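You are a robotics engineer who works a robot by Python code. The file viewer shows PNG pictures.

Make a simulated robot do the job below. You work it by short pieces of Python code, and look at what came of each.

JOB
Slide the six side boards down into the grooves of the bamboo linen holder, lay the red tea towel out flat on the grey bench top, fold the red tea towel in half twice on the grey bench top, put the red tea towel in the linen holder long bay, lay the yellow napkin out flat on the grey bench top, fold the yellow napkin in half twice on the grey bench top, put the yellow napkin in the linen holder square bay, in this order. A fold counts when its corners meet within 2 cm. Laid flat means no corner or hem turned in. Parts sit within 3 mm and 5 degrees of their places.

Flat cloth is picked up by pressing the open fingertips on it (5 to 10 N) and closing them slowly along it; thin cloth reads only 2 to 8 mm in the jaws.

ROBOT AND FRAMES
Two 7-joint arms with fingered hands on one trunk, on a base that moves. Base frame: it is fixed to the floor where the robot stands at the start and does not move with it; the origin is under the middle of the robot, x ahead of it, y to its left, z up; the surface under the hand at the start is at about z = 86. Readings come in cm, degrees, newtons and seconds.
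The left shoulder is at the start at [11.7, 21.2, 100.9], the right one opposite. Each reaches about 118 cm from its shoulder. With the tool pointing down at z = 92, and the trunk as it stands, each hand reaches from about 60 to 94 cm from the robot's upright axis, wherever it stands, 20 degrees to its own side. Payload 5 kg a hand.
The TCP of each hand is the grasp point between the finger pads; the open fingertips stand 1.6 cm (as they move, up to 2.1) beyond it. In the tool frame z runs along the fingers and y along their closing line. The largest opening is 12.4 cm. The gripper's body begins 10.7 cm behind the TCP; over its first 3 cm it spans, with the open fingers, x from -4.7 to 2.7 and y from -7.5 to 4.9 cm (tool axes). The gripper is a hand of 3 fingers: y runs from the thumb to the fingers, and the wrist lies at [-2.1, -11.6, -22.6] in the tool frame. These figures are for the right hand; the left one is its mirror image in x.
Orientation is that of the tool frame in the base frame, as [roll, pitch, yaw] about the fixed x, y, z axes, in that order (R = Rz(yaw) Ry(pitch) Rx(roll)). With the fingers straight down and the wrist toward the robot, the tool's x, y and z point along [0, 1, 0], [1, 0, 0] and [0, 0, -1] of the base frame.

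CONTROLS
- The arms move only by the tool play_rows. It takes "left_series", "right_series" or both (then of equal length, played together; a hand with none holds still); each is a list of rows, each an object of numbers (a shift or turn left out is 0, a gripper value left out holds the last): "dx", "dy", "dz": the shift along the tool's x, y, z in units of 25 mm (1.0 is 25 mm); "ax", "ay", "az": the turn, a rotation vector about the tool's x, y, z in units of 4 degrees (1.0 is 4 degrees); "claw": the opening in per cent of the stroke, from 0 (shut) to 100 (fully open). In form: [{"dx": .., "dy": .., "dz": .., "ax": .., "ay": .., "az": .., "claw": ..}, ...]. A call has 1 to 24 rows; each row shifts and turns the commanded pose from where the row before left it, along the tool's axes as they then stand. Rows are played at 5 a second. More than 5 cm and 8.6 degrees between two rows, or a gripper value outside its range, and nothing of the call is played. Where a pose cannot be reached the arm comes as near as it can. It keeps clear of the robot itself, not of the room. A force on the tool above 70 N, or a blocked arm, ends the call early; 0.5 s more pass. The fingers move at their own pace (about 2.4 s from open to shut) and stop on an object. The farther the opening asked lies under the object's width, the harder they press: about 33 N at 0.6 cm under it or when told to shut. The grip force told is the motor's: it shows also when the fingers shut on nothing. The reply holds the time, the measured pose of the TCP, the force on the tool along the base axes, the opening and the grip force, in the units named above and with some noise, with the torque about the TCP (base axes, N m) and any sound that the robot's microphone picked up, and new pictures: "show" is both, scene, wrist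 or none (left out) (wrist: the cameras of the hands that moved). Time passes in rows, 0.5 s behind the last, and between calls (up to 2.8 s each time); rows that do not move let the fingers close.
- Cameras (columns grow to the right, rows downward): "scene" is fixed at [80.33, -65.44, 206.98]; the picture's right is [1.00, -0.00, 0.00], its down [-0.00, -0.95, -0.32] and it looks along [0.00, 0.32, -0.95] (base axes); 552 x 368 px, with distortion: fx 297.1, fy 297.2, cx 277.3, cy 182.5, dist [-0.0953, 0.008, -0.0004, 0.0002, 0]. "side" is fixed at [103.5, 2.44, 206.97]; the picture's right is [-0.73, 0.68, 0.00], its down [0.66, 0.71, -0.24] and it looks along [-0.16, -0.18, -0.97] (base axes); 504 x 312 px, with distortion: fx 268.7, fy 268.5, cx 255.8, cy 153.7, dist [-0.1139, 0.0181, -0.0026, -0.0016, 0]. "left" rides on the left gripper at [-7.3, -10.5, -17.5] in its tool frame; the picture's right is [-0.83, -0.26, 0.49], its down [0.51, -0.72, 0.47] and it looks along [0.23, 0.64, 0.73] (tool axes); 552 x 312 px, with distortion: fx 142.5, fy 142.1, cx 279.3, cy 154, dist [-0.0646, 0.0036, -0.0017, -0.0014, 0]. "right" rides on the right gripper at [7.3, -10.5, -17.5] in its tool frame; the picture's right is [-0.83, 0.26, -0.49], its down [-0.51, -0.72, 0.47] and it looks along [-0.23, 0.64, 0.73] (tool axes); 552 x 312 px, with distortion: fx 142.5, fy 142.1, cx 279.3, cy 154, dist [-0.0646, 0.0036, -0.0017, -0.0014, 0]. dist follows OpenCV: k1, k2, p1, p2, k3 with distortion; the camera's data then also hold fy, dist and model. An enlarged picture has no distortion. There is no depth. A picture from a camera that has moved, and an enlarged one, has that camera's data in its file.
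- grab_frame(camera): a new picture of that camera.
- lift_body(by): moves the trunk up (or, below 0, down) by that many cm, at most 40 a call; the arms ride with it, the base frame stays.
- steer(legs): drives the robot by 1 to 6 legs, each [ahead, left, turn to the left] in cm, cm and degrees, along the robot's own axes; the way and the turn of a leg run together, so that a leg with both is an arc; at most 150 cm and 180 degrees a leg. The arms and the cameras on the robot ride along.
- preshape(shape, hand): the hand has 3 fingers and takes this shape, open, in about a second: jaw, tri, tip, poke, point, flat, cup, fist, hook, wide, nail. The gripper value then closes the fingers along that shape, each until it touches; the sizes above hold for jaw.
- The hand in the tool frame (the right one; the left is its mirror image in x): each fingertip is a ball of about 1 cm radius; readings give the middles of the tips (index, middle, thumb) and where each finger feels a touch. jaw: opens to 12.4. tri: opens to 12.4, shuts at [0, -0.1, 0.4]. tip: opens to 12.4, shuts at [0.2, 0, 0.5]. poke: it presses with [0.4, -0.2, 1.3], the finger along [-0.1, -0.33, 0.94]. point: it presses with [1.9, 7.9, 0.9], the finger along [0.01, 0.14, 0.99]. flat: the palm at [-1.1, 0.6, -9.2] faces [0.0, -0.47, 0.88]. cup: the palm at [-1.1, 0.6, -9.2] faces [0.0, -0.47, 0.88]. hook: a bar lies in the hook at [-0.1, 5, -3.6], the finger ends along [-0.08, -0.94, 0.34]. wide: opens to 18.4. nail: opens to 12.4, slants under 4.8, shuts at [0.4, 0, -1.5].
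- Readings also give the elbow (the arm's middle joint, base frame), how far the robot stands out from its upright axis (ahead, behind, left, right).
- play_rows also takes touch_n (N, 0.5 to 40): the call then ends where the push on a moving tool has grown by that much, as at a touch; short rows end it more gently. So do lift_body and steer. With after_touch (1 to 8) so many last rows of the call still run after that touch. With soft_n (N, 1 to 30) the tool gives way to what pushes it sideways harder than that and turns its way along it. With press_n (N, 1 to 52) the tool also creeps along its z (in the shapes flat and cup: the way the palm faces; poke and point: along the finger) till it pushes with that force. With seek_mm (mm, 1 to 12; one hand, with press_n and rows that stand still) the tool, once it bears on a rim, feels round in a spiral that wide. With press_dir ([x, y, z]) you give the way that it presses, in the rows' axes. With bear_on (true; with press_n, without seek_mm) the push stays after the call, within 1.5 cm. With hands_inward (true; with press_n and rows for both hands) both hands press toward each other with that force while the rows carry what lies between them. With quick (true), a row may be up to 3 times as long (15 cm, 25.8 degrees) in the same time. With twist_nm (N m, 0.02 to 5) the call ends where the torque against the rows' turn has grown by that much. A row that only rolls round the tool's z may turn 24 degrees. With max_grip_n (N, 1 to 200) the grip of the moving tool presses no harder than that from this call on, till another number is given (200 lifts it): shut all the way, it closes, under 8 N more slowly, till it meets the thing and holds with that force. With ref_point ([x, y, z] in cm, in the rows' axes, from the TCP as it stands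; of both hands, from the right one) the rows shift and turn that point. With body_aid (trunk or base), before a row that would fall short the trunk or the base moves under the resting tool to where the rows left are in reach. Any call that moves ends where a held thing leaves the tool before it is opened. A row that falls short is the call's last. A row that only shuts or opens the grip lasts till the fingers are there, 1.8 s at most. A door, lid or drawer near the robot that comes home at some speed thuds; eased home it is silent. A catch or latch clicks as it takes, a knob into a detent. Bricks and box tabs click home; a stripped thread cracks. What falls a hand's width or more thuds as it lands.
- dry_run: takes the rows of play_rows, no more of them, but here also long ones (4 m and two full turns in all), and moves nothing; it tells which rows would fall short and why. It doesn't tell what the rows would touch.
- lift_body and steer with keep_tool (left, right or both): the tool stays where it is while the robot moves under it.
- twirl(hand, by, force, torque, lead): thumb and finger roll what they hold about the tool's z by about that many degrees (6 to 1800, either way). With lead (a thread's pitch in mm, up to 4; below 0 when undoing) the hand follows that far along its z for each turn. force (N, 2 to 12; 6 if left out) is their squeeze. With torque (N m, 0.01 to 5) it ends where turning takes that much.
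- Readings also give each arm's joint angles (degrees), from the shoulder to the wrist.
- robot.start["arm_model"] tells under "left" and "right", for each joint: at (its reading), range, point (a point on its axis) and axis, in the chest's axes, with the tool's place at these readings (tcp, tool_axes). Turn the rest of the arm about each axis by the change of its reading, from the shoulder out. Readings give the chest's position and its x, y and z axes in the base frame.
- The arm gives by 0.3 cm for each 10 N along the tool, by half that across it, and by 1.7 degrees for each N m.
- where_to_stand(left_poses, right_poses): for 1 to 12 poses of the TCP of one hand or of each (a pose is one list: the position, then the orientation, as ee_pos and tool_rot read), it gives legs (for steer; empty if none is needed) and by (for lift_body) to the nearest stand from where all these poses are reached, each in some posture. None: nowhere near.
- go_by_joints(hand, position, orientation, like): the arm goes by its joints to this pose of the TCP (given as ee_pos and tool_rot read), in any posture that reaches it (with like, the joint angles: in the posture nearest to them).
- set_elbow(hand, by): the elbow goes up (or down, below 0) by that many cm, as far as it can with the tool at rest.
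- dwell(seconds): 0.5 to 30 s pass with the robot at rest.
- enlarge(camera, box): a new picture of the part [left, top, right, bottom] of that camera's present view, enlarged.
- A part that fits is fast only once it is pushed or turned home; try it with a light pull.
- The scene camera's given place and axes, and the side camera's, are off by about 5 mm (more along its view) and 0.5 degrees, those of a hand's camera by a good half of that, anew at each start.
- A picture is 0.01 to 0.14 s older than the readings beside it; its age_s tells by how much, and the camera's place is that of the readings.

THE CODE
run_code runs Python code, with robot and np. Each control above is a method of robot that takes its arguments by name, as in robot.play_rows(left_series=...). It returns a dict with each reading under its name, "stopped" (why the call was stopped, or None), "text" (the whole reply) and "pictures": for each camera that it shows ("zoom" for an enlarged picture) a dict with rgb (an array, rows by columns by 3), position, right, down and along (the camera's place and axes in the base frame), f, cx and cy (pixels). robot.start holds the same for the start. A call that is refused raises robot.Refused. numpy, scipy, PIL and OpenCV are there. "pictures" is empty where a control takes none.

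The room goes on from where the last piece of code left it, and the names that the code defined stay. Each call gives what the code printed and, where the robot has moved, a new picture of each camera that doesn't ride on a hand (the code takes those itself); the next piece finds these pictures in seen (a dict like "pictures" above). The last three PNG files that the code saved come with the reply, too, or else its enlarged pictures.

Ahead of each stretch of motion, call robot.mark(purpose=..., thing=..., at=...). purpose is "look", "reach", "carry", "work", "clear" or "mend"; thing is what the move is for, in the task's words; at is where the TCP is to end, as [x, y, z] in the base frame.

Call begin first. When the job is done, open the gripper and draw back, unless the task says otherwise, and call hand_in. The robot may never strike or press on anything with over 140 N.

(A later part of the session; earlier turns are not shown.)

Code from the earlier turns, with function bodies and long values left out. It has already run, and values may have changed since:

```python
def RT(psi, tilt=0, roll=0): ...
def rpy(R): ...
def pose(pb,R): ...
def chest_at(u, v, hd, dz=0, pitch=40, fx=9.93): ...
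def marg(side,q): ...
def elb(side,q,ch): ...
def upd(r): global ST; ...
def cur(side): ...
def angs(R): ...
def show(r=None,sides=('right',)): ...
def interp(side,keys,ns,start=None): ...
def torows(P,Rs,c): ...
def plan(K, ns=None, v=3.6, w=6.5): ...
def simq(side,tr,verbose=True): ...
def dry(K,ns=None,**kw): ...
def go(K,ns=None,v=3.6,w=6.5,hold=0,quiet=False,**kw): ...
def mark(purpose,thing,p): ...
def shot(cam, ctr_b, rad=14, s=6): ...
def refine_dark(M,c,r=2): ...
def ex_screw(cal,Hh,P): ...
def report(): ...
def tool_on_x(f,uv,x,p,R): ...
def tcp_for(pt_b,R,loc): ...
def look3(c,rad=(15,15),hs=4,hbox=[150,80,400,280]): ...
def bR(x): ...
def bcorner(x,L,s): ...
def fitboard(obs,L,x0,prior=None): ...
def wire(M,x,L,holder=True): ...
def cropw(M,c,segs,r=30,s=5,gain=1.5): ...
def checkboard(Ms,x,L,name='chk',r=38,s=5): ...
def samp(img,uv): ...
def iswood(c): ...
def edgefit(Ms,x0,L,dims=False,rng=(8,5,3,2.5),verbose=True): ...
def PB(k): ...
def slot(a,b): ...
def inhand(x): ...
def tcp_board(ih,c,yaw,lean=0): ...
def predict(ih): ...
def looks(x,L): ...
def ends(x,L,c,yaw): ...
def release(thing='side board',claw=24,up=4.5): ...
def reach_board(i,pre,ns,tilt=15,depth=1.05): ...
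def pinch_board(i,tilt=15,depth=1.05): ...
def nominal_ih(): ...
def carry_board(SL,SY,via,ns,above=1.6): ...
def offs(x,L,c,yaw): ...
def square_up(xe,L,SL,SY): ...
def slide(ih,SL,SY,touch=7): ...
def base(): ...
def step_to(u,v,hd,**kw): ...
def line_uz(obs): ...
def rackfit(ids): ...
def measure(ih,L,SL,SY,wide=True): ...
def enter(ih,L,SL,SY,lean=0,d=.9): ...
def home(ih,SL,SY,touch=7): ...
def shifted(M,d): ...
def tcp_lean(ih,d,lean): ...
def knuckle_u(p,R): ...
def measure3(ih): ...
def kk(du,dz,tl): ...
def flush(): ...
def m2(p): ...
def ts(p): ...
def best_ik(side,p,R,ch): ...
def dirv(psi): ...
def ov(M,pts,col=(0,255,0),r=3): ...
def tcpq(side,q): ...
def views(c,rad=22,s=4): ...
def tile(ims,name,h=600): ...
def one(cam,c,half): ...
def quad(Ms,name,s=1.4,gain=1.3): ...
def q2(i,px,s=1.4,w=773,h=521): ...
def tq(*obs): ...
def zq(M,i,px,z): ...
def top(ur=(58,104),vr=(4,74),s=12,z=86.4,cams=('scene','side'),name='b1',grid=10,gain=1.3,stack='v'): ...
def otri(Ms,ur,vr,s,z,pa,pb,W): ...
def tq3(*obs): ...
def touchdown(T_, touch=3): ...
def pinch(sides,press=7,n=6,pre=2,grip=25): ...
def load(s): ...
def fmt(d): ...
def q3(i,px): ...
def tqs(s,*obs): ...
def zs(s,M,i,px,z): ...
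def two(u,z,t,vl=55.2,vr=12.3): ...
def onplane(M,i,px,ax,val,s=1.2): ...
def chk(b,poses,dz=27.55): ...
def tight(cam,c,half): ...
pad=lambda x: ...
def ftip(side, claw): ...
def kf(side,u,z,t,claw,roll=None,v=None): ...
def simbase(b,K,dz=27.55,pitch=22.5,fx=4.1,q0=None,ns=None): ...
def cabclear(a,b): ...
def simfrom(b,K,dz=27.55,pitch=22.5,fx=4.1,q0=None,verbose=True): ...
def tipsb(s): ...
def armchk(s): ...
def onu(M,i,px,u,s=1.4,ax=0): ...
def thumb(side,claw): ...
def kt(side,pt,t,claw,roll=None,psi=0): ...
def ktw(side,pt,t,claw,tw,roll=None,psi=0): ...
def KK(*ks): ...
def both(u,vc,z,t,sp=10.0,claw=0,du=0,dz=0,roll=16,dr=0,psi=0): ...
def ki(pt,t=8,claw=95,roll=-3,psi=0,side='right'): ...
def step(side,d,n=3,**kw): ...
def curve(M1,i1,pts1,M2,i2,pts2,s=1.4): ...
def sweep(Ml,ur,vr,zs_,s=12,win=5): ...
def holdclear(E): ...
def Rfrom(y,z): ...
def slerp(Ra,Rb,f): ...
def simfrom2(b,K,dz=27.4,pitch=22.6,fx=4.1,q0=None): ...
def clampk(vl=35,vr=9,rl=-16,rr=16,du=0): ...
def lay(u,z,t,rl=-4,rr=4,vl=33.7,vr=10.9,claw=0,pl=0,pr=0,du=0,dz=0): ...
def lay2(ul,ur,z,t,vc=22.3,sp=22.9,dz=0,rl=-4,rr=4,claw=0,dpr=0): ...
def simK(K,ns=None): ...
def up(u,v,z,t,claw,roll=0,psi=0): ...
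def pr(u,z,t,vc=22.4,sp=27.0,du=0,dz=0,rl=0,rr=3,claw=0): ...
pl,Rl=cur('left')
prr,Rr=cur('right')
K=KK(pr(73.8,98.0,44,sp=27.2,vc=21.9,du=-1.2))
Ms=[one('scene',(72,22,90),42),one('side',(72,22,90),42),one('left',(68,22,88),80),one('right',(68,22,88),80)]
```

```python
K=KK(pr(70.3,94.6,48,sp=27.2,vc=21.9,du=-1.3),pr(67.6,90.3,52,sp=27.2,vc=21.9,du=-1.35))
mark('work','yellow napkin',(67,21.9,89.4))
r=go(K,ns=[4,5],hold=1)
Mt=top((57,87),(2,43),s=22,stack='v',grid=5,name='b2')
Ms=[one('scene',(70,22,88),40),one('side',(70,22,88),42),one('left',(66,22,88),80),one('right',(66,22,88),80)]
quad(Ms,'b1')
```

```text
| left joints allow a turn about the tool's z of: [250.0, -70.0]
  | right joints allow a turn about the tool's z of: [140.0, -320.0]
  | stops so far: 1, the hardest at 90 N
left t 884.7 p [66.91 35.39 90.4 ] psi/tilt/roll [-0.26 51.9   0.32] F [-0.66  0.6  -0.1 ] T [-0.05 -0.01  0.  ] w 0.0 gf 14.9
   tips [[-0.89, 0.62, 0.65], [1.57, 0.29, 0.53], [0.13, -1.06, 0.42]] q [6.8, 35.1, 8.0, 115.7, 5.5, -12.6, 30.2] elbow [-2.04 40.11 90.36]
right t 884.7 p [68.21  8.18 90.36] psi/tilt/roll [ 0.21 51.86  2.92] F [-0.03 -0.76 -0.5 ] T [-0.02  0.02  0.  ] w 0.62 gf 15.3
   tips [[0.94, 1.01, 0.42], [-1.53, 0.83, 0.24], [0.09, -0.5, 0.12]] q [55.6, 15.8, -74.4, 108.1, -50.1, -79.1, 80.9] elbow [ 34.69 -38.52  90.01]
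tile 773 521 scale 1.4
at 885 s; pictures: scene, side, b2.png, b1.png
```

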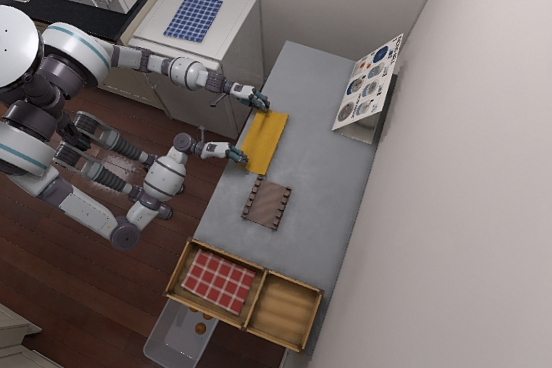

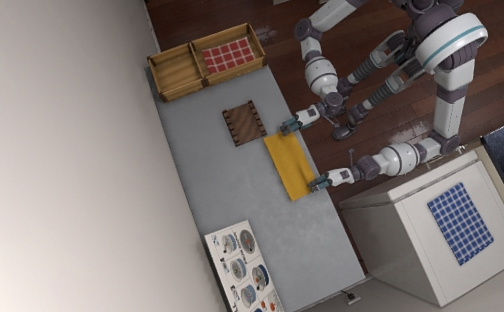

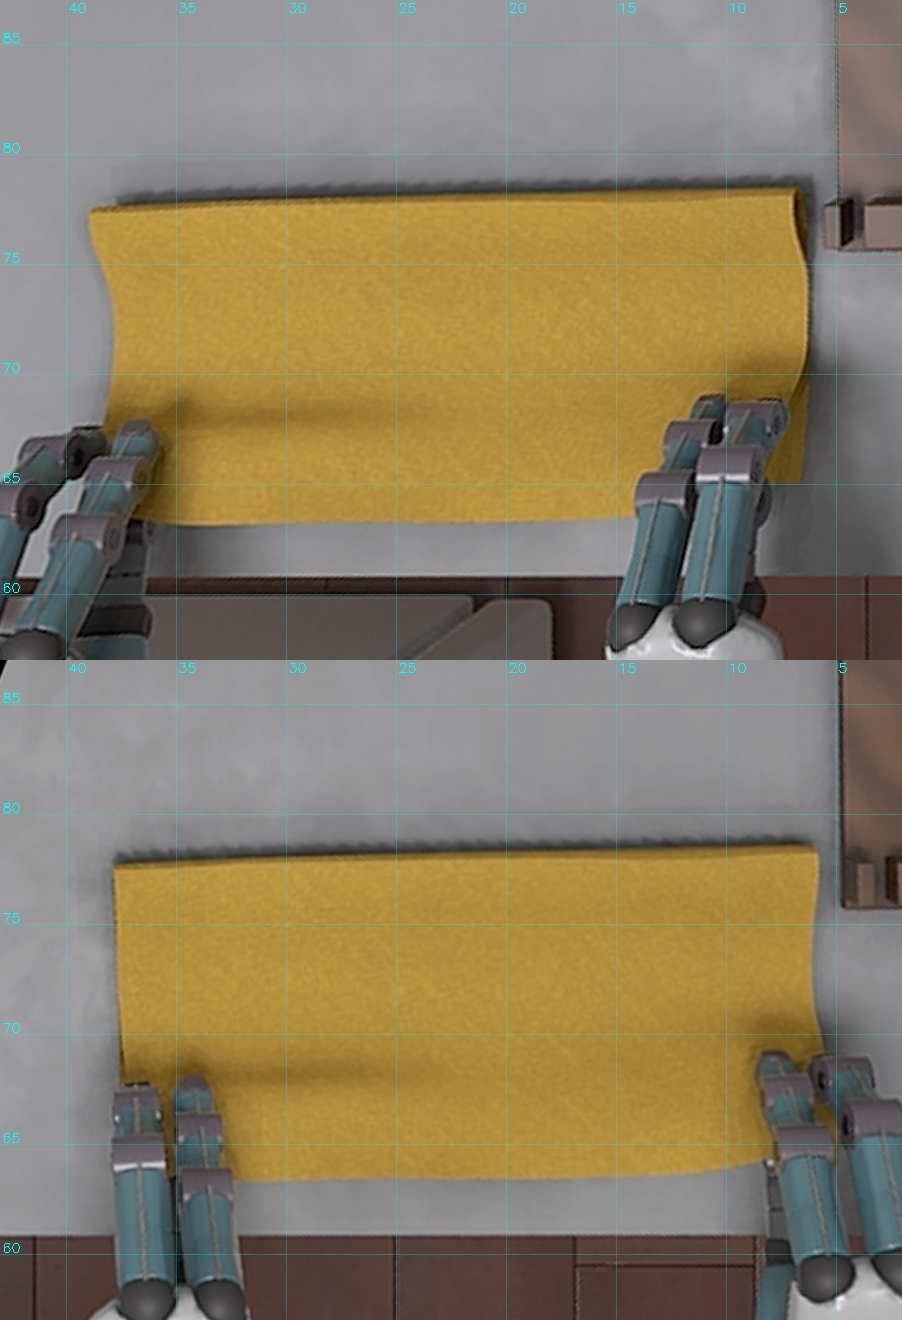

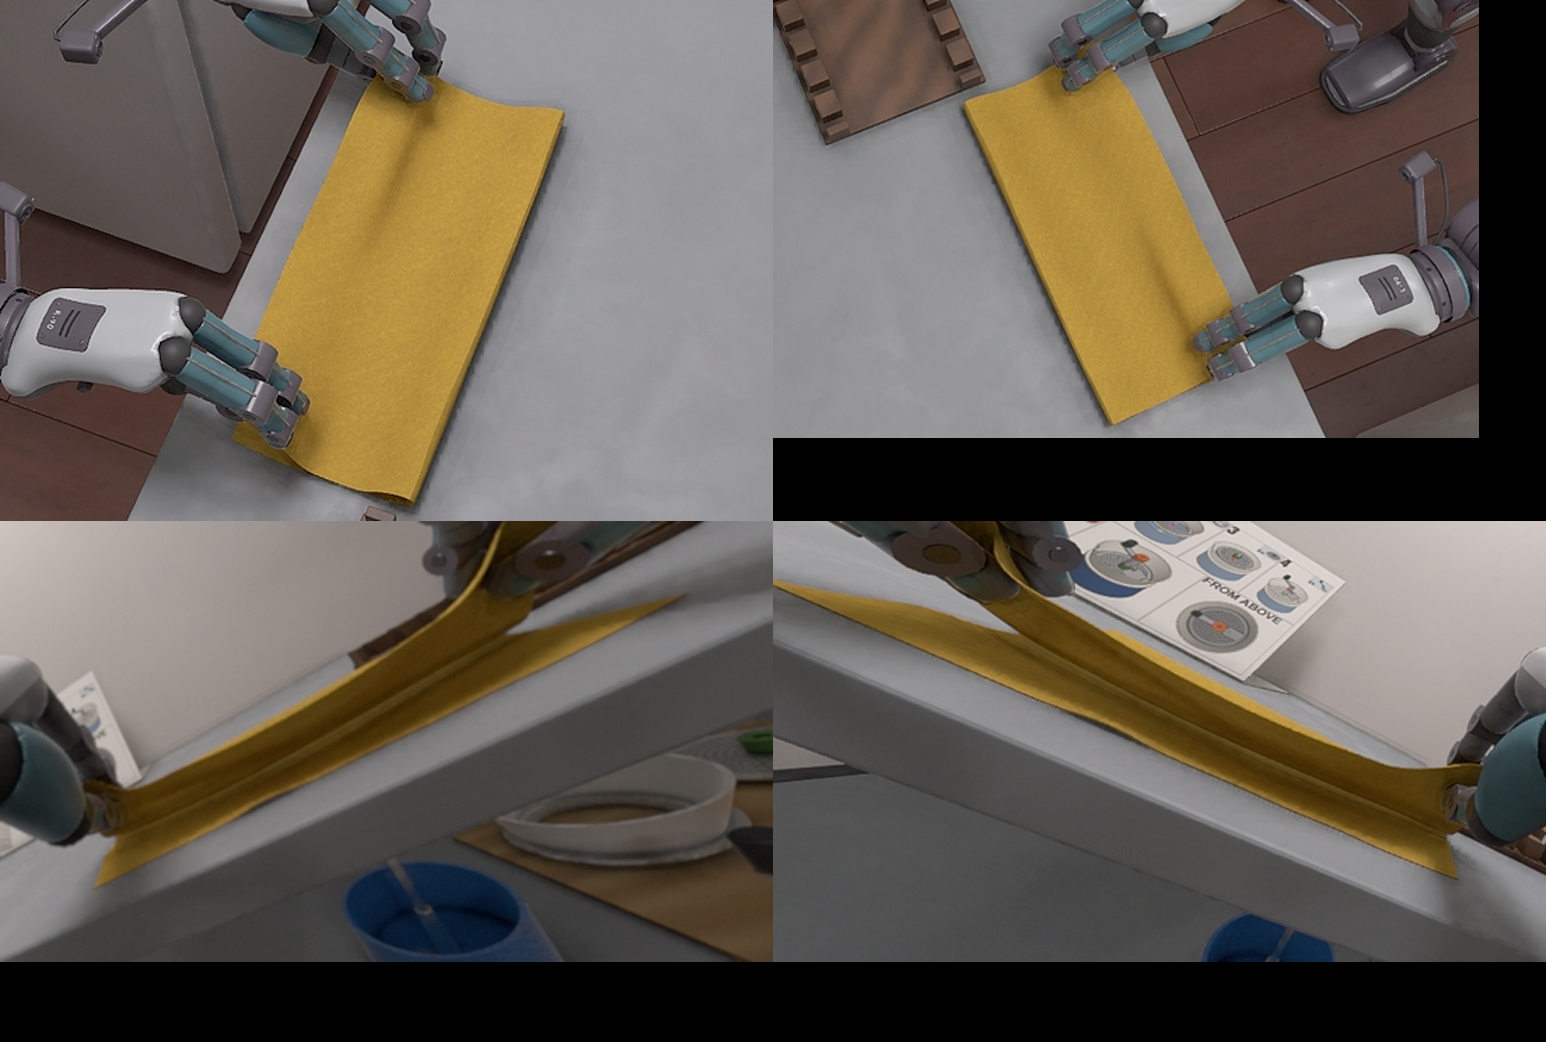

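```python
K=KK(pr(69.2,89.5,54,sp=27.2,vc=21.9,du=-1.2))
mark('work','yellow napkin',(69.2,21.9,89.5))
r=go(K,ns=[4],hold=1,quiet=True)
Mt=top((57,87),(2,43),s=22,stack='v',grid=5,name='b2')
Ms=[one('scene',(72,7,88),16),one('scene',(72,37,88),16),one('left',(70,12,88),45),one('right',(70,32,88),45)]
quad(Ms,'b1')
```

```text
tile 773 521 scale 1.4
at 886 s; pictures: scene, side, b2.png, b1.png
```

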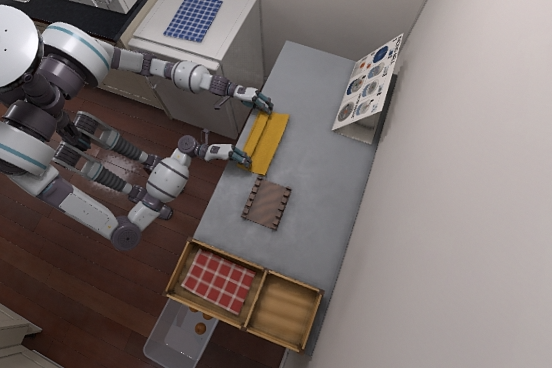

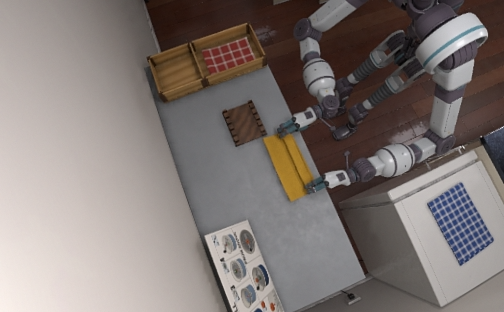

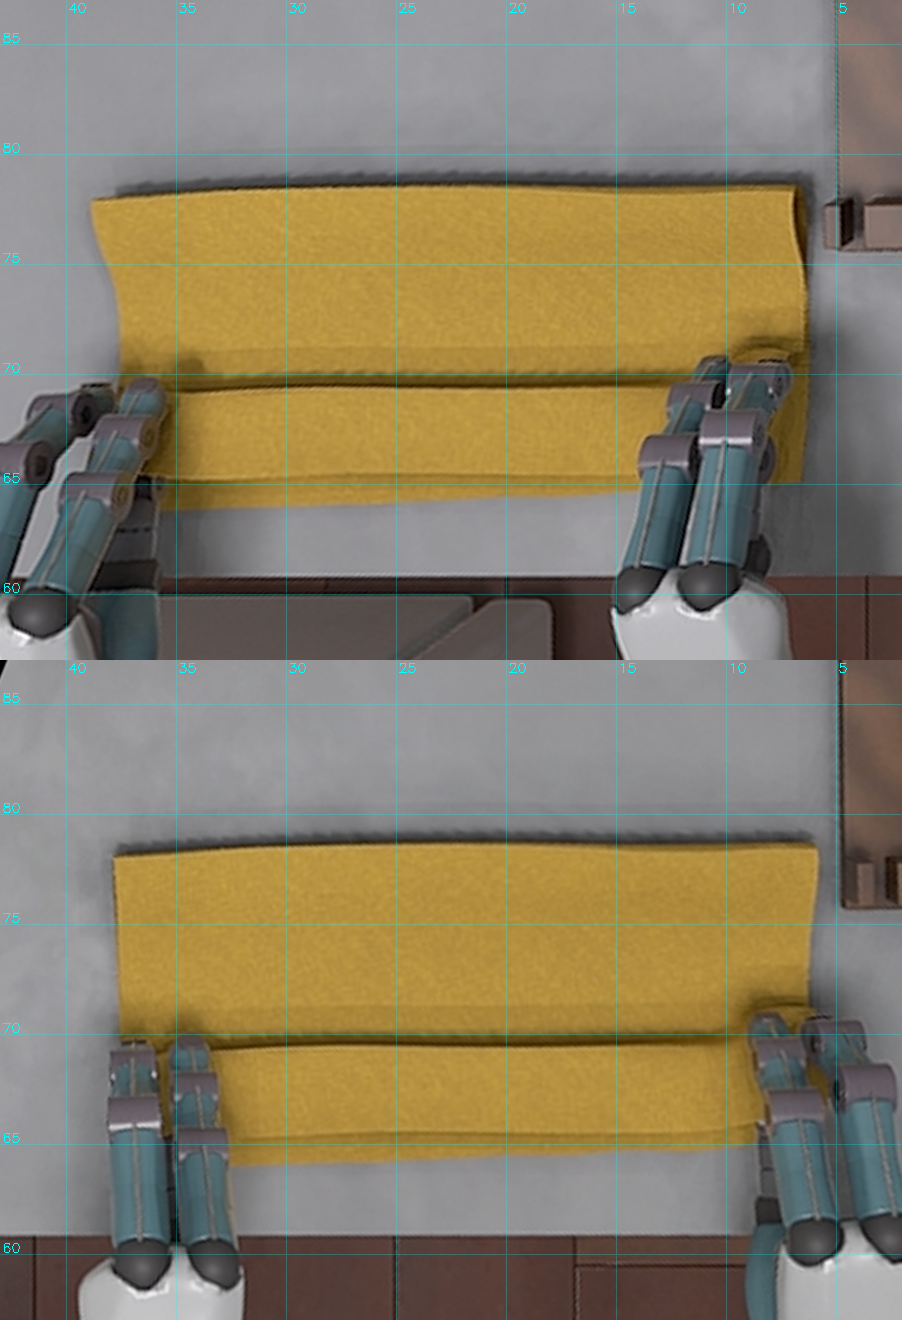

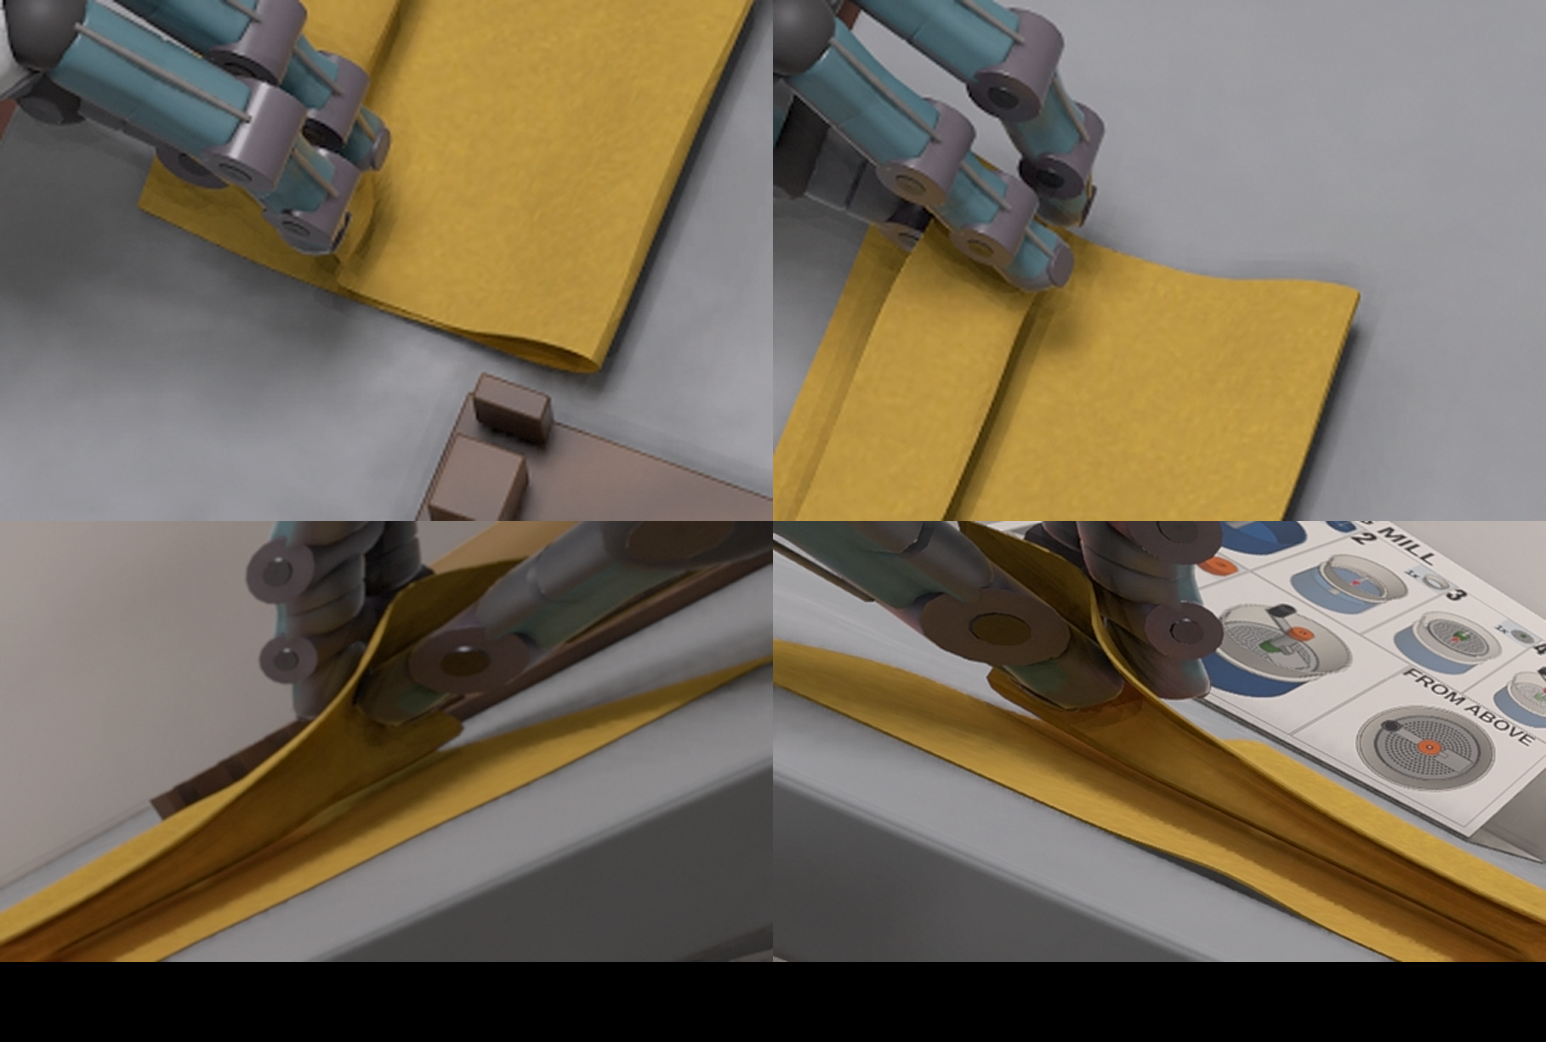

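```python
K=KK(pr(73,95,46,sp=27.2,vc=22,du=-1.2),pr(77.5,98.6,38,sp=27.2,vc=22.1,du=-1.2),pr(80,98.9,34,sp=27.2,vc=22.1,du=-1.2))
mark('mend','yellow napkin',(80,22.1,98.9))
r=go(K,ns=[4,3,3],hold=1,quiet=True)
Mt=top((57,87),(2,43),s=22,stack='v',grid=5,name='b2')
Ms=[one('scene',(78,7,90),18),one('scene',(78,37,90),18),one('left',(78,14,90),55),one('right',(78,30,90),55)]
quad(Ms,'b1')
```

```text
tile 773 521 scale 1.4
at 889 s; pictures: scene, side, b2.png, b1.png
```

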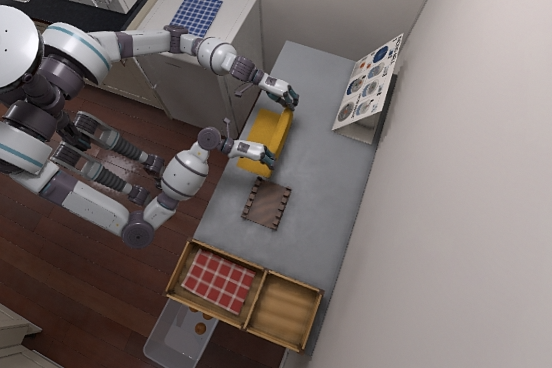

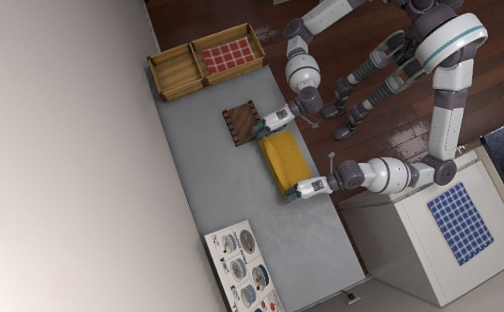

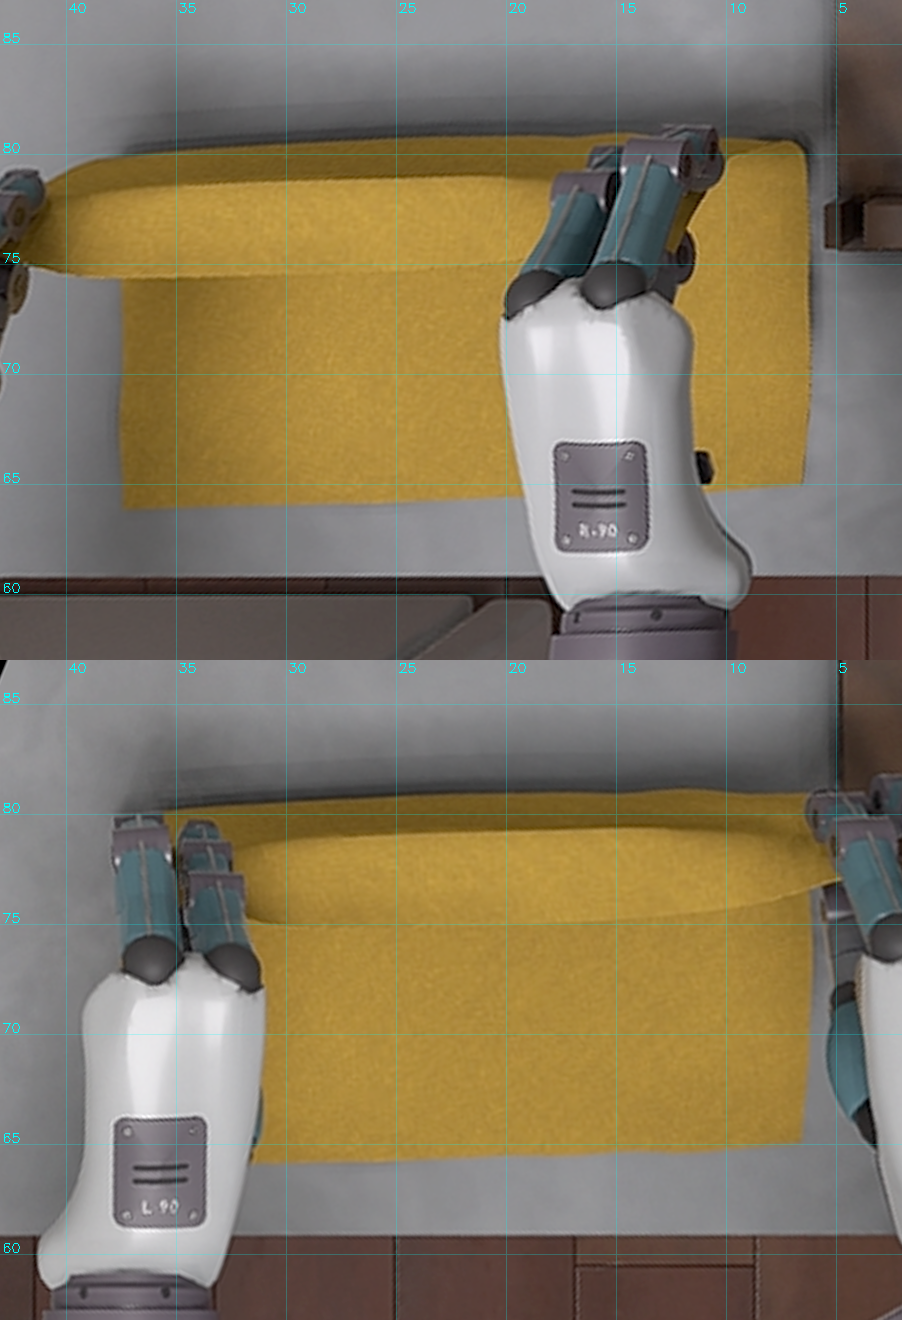

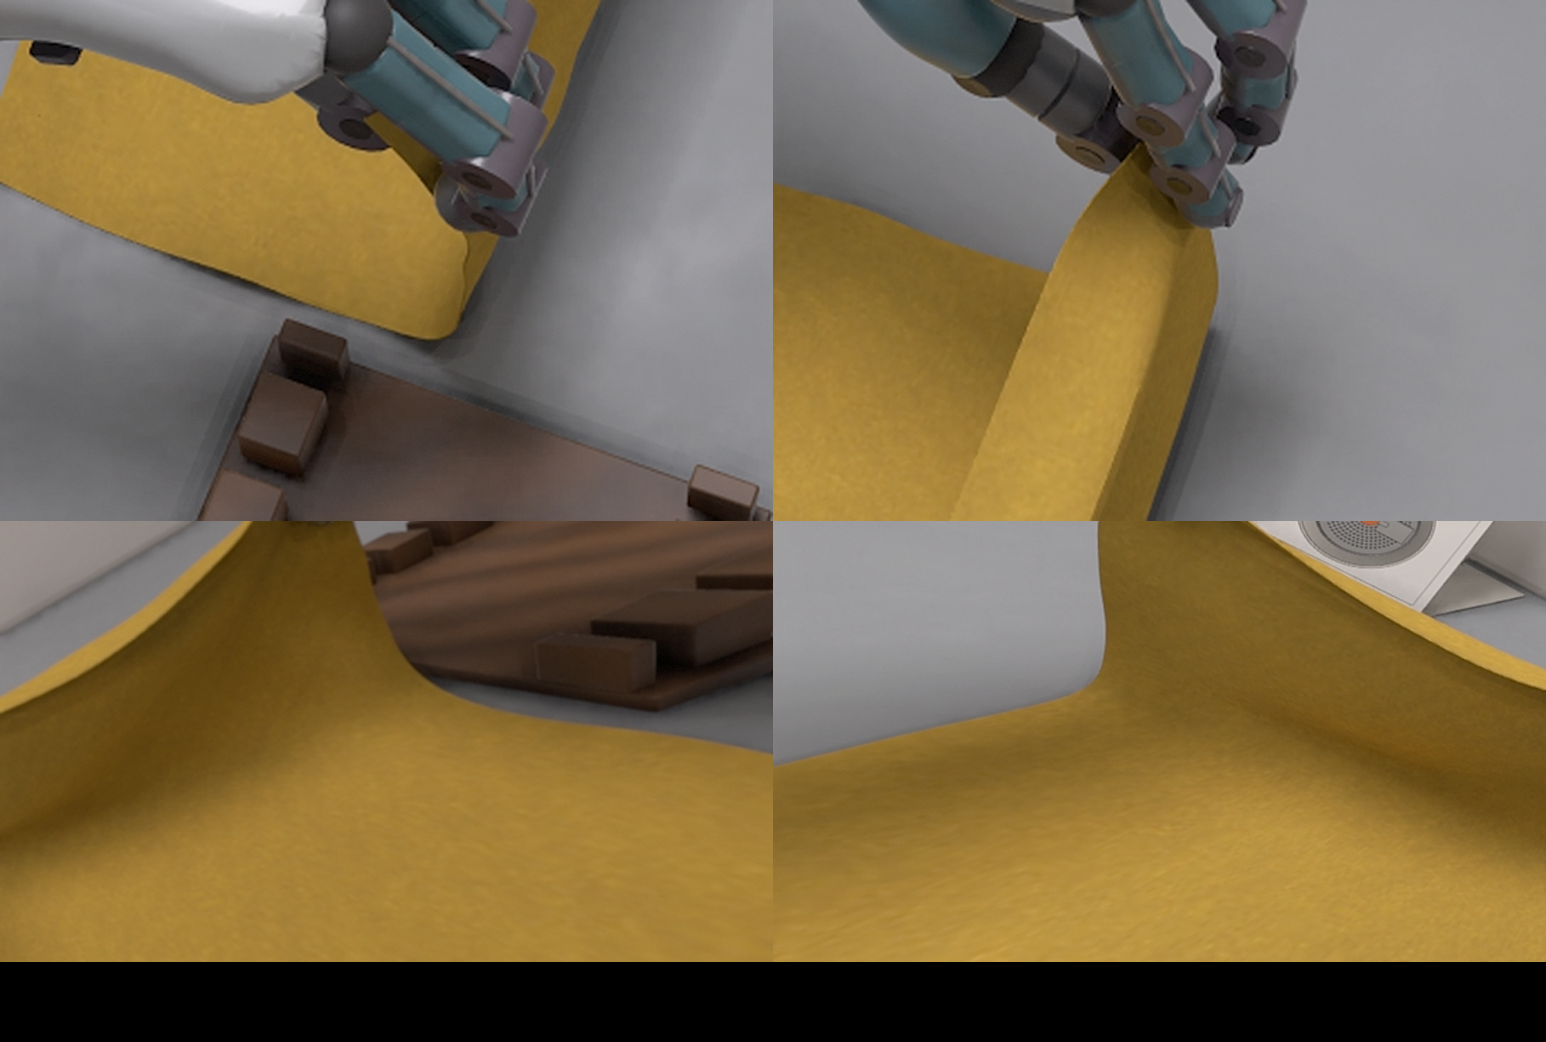

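```python
K=KK(pr(76,96.7,41,sp=27.2,vc=22,du=-1.2),pr(71.8,93.0,49,sp=27.2,vc=21.95,du=-1.25))
mark('work','yellow napkin',(68.2,21.9,89.4))
r=go(K,ns=[4,4],hold=1,quiet=True)
Mt=top((57,87),(2,43),s=22,stack='v',grid=5,name='b2')
Ms=[one('scene',(75,7,88),16),one('scene',(75,37,88),16),one('left',(74,12,88),45),one('right',(74,32,88),45)]
quad(Ms,'b1')
```

```text
tile 773 521 scale 1.4
at 891 s; pictures: scene, side, b2.png, b1.png
```

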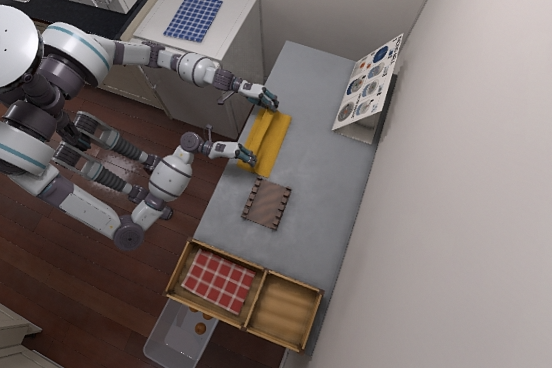

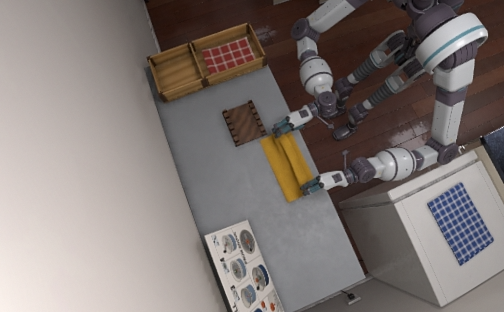

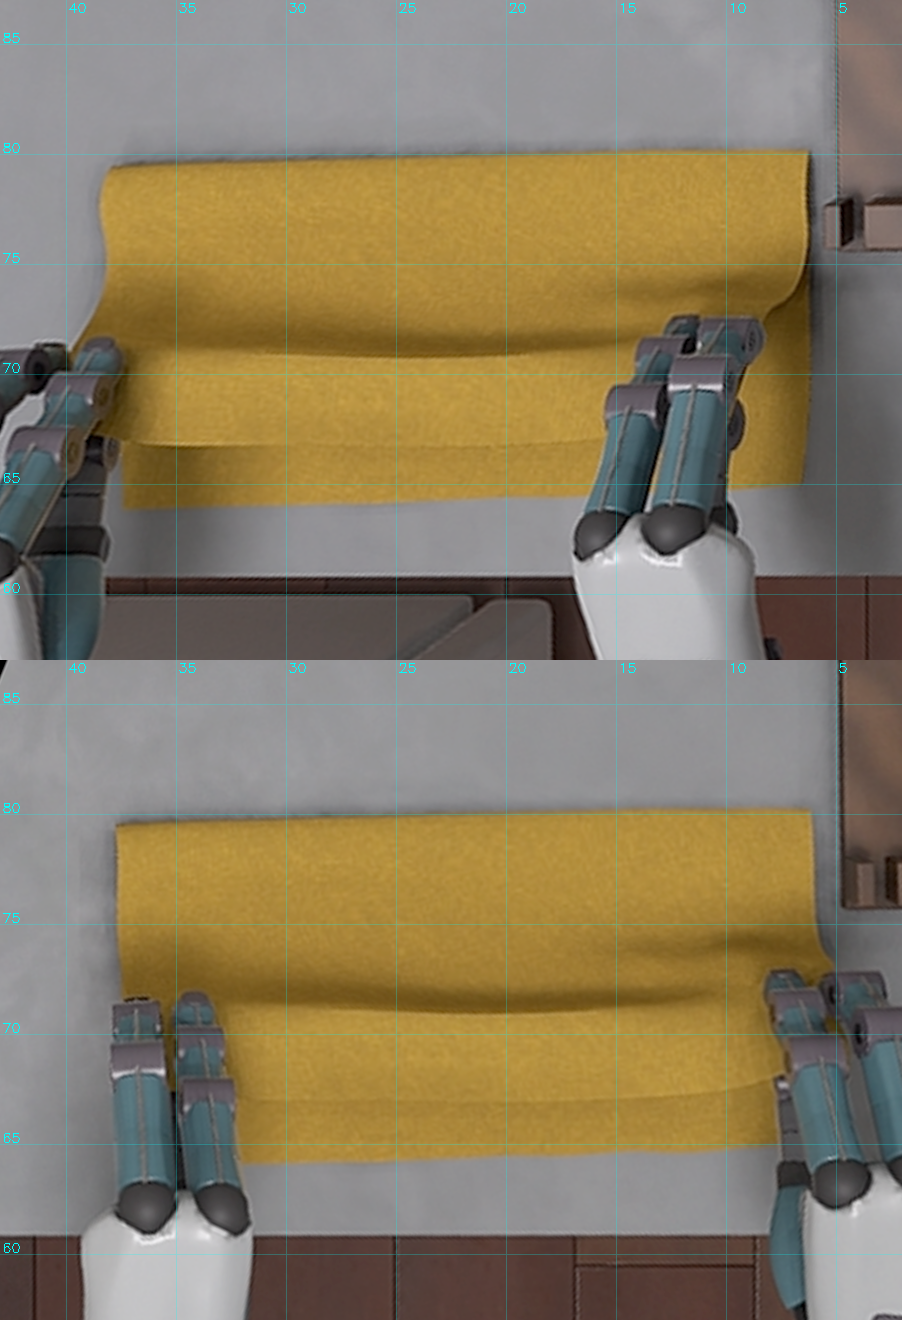

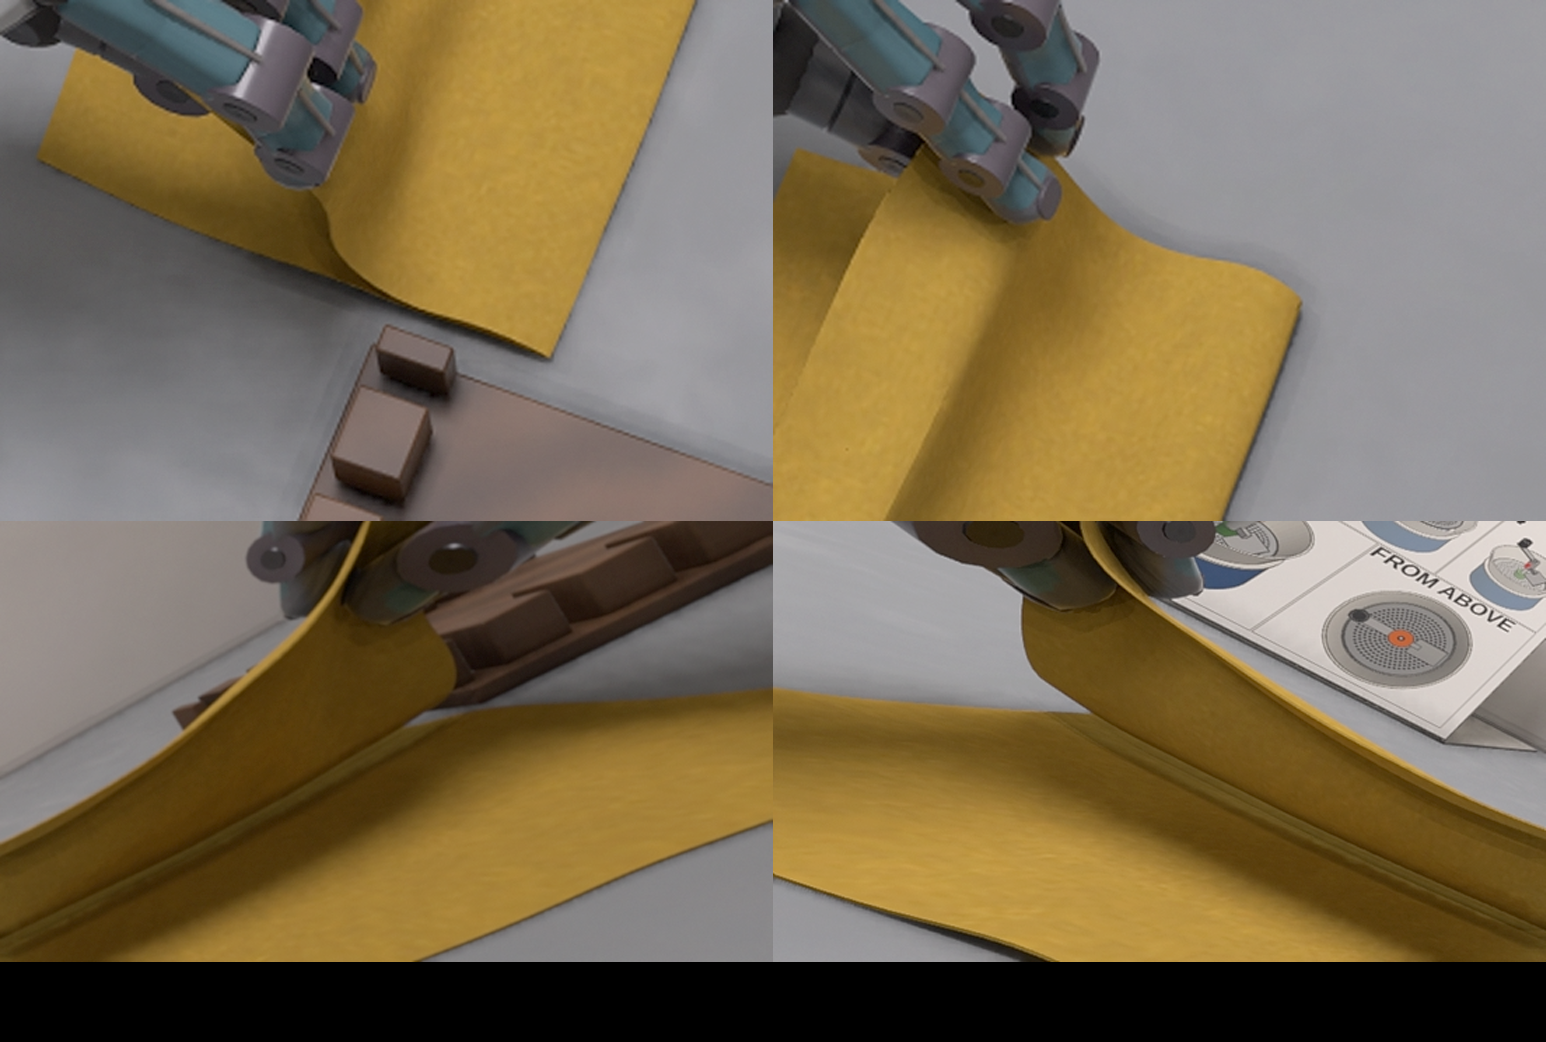

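```python
K=KK(pr(69.4,90.8,52,sp=27.2,vc=21.95,du=-1.0),pr(67.8,89.35,54,sp=27.2,vc=21.95,du=-0.8))
r=go(K,ns=[3,3],hold=1)
for s in K: print(tipsb(s).round(2))
Mt=top((57,87),(2,43),s=22,stack='v',grid=5,name='b2')
Ms=[one('scene',(72,7,88),16),one('scene',(72,37,88),16),one('left',(70,12,88),45),one('right',(70,32,88),45)]
quad(Ms,'b1')
```

```text
| left joints allow a turn about the tool's z of: [250.0, -70.0]
  | right joints allow a turn about the tool's z of: [140.0, -320.0]
  | stops so far: 1, the hardest at 90 N
left t 892.5 p [67.35 35.53 89.24] psi/tilt/roll [ 0.33 53.4  -0.17] F [ 0.98 -0.05 -0.1 ] T [0.04 0.05 0.01] w 0.0 gf 15.3
   tips [[-0.92, 0.44, 0.59], [1.57, 0.29, 0.53], [0.13, -1.06, 0.42]] q [7.0, 33.6, 7.7, 113.6, 3.0, -9.1, 31.5] elbow [-1.73 39.48 89.73]
right t 892.5 p [68.28  8.26 89.36] psi/tilt/roll [-0.23 54.27  2.74] F [-0.17 -0.39 -0.9 ] T [-0.    0.01 -0.03] w 0.62 gf 14.7
   tips [[0.94, 1.01, 0.42], [-1.47, 0.68, 0.31], [0.07, -0.67, 0.14]] q [55.1, 15.6, -75.8, 105.8, -53.9, -78.7, 83.9] elbow [ 34.34 -38.25  89.53]
[[68.09 34.61 89.24]
 [67.94 37.1  89.15]
 [67.05 35.66 88.14]]
[[69.18  9.22 89.96]
 [68.98  6.81 89.69]
 [68.    8.34 88.74]]
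tile 773 521 scale 1.4
at 893 s; pictures: scene, side, b2.png, b1.png
```

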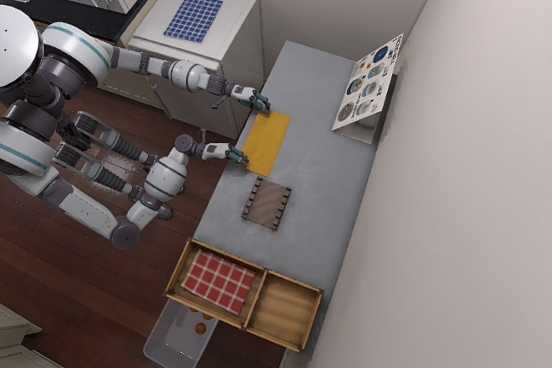

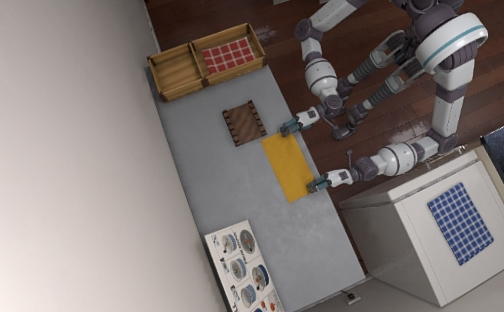

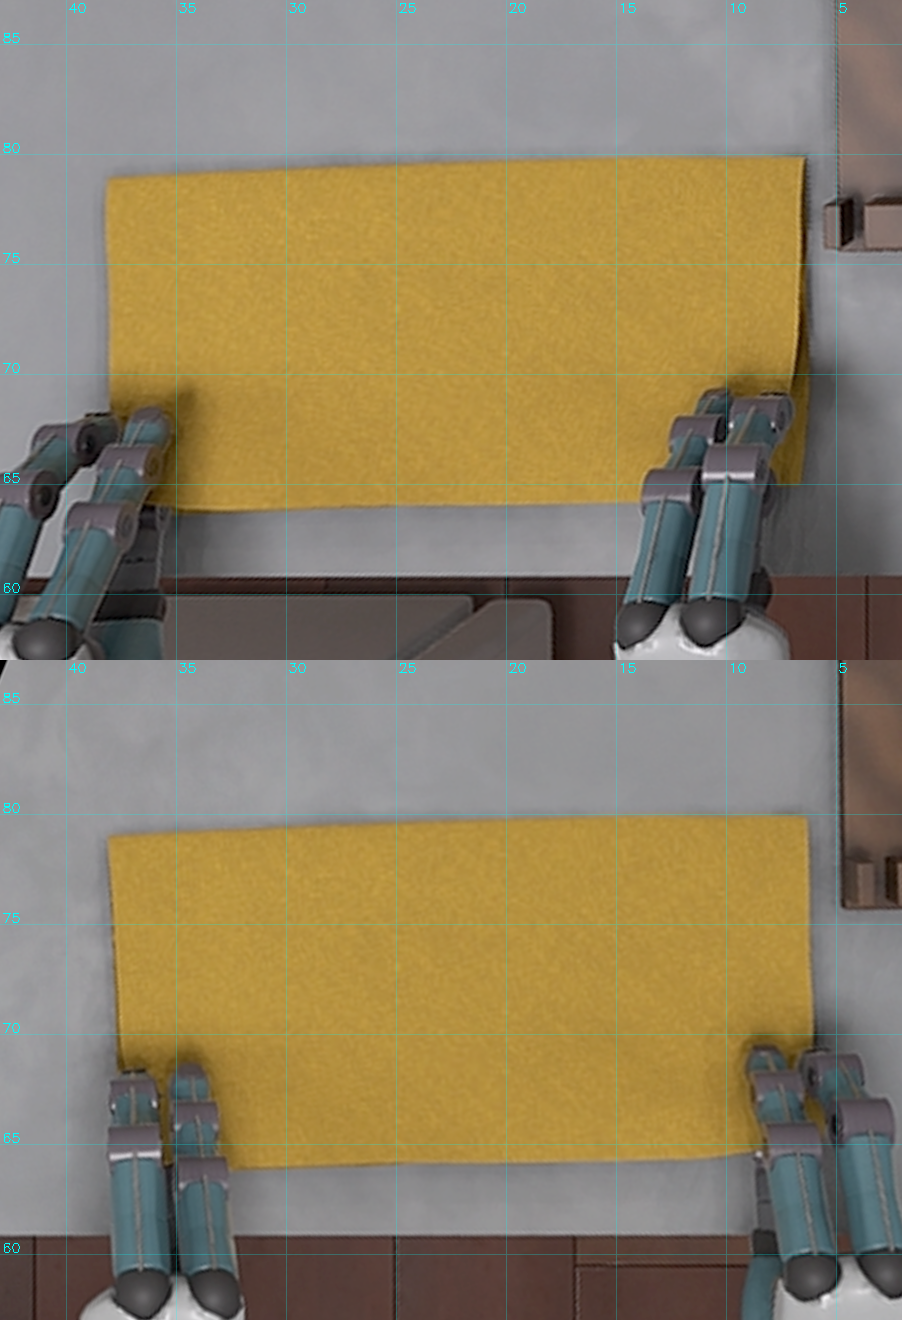

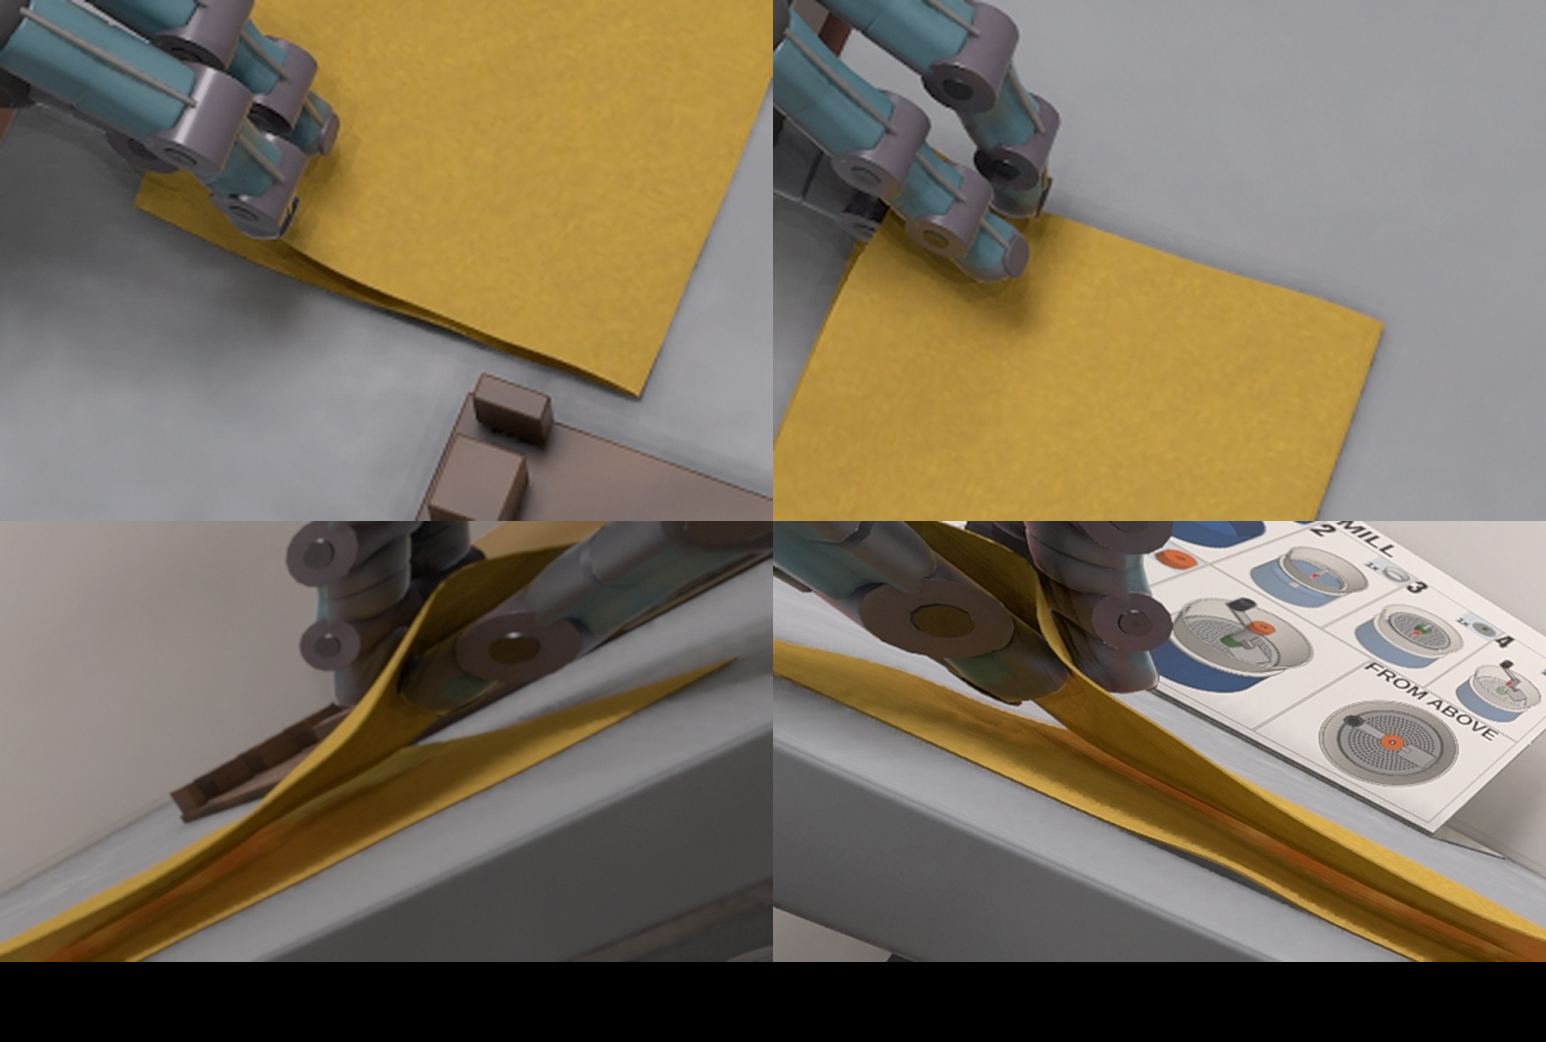

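```python
mark('clear','yellow napkin',(60.5,22,91))
K={'left':[kt('left',(67.1,35.55,88.0),54,20,0),kt('left',(63,35.55,87.95),54,26,0),kt('left',(59.5,35.5,88.6),54,30,0)],
   'right':[kt('right',(67.9,8.3,88.1),54,20,3),kt('right',(63.8,8.3,87.95),54,26,3),kt('right',(60,8.4,88.6),54,30,3)]}
r=go(K,ns=[4,5,3],hold=3)
Mt=top((57,87),(2,43),s=22,stack='v',grid=5,name='b2')
Ms=[one('scene',(66,7,87),14),one('scene',(66,37,87),14),one('left',(66,12,87),45),one('right',(66,32,87),45)]
quad(Ms,'b1')
```

```text
| left joints allow a turn about the tool's z of: [160.0, -70.0]
  | right joints allow a turn about the tool's z of: [140.0, -330.0]
  | stops so far: 1, the hardest at 90 N
left t 895.6 p [60.99 35.27 91.28] psi/tilt/roll [-0.18 54.5  -0.52] F [ 0.7  -0.69  0.  ] T [ 0.03 -0.03  0.02] w 3.72 gf 0.1
   tips [[-0.87, 2.79, 0.42], [1.62, 2.78, 0.52], [0.03, -2.91, 0.24]] q [-2.4, 33.2, 13.6, 121.1, 4.0, -7.6, 31.9] elbow [-8.49 39.02 91.52]
right t 895.6 p [61.61  8.38 91.02] psi/tilt/roll [ 0.24 54.26  2.91] F [-0.11 -0.26  0.  ] T [0.03 0.01 0.  ] w 3.7 gf 0.0
   tips [[0.74, 2.82, 0.52], [-1.48, 2.77, 0.49], [-0.12, -2.95, 0.26]] q [51.9, 16.2, -77.9, 113.6, -57.0, -83.5, 79.5] elbow [ 31.83 -38.92  88.64]
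tile 773 521 scale 1.4
at 896 s; pictures: scene, side, b2.png, b1.png
```

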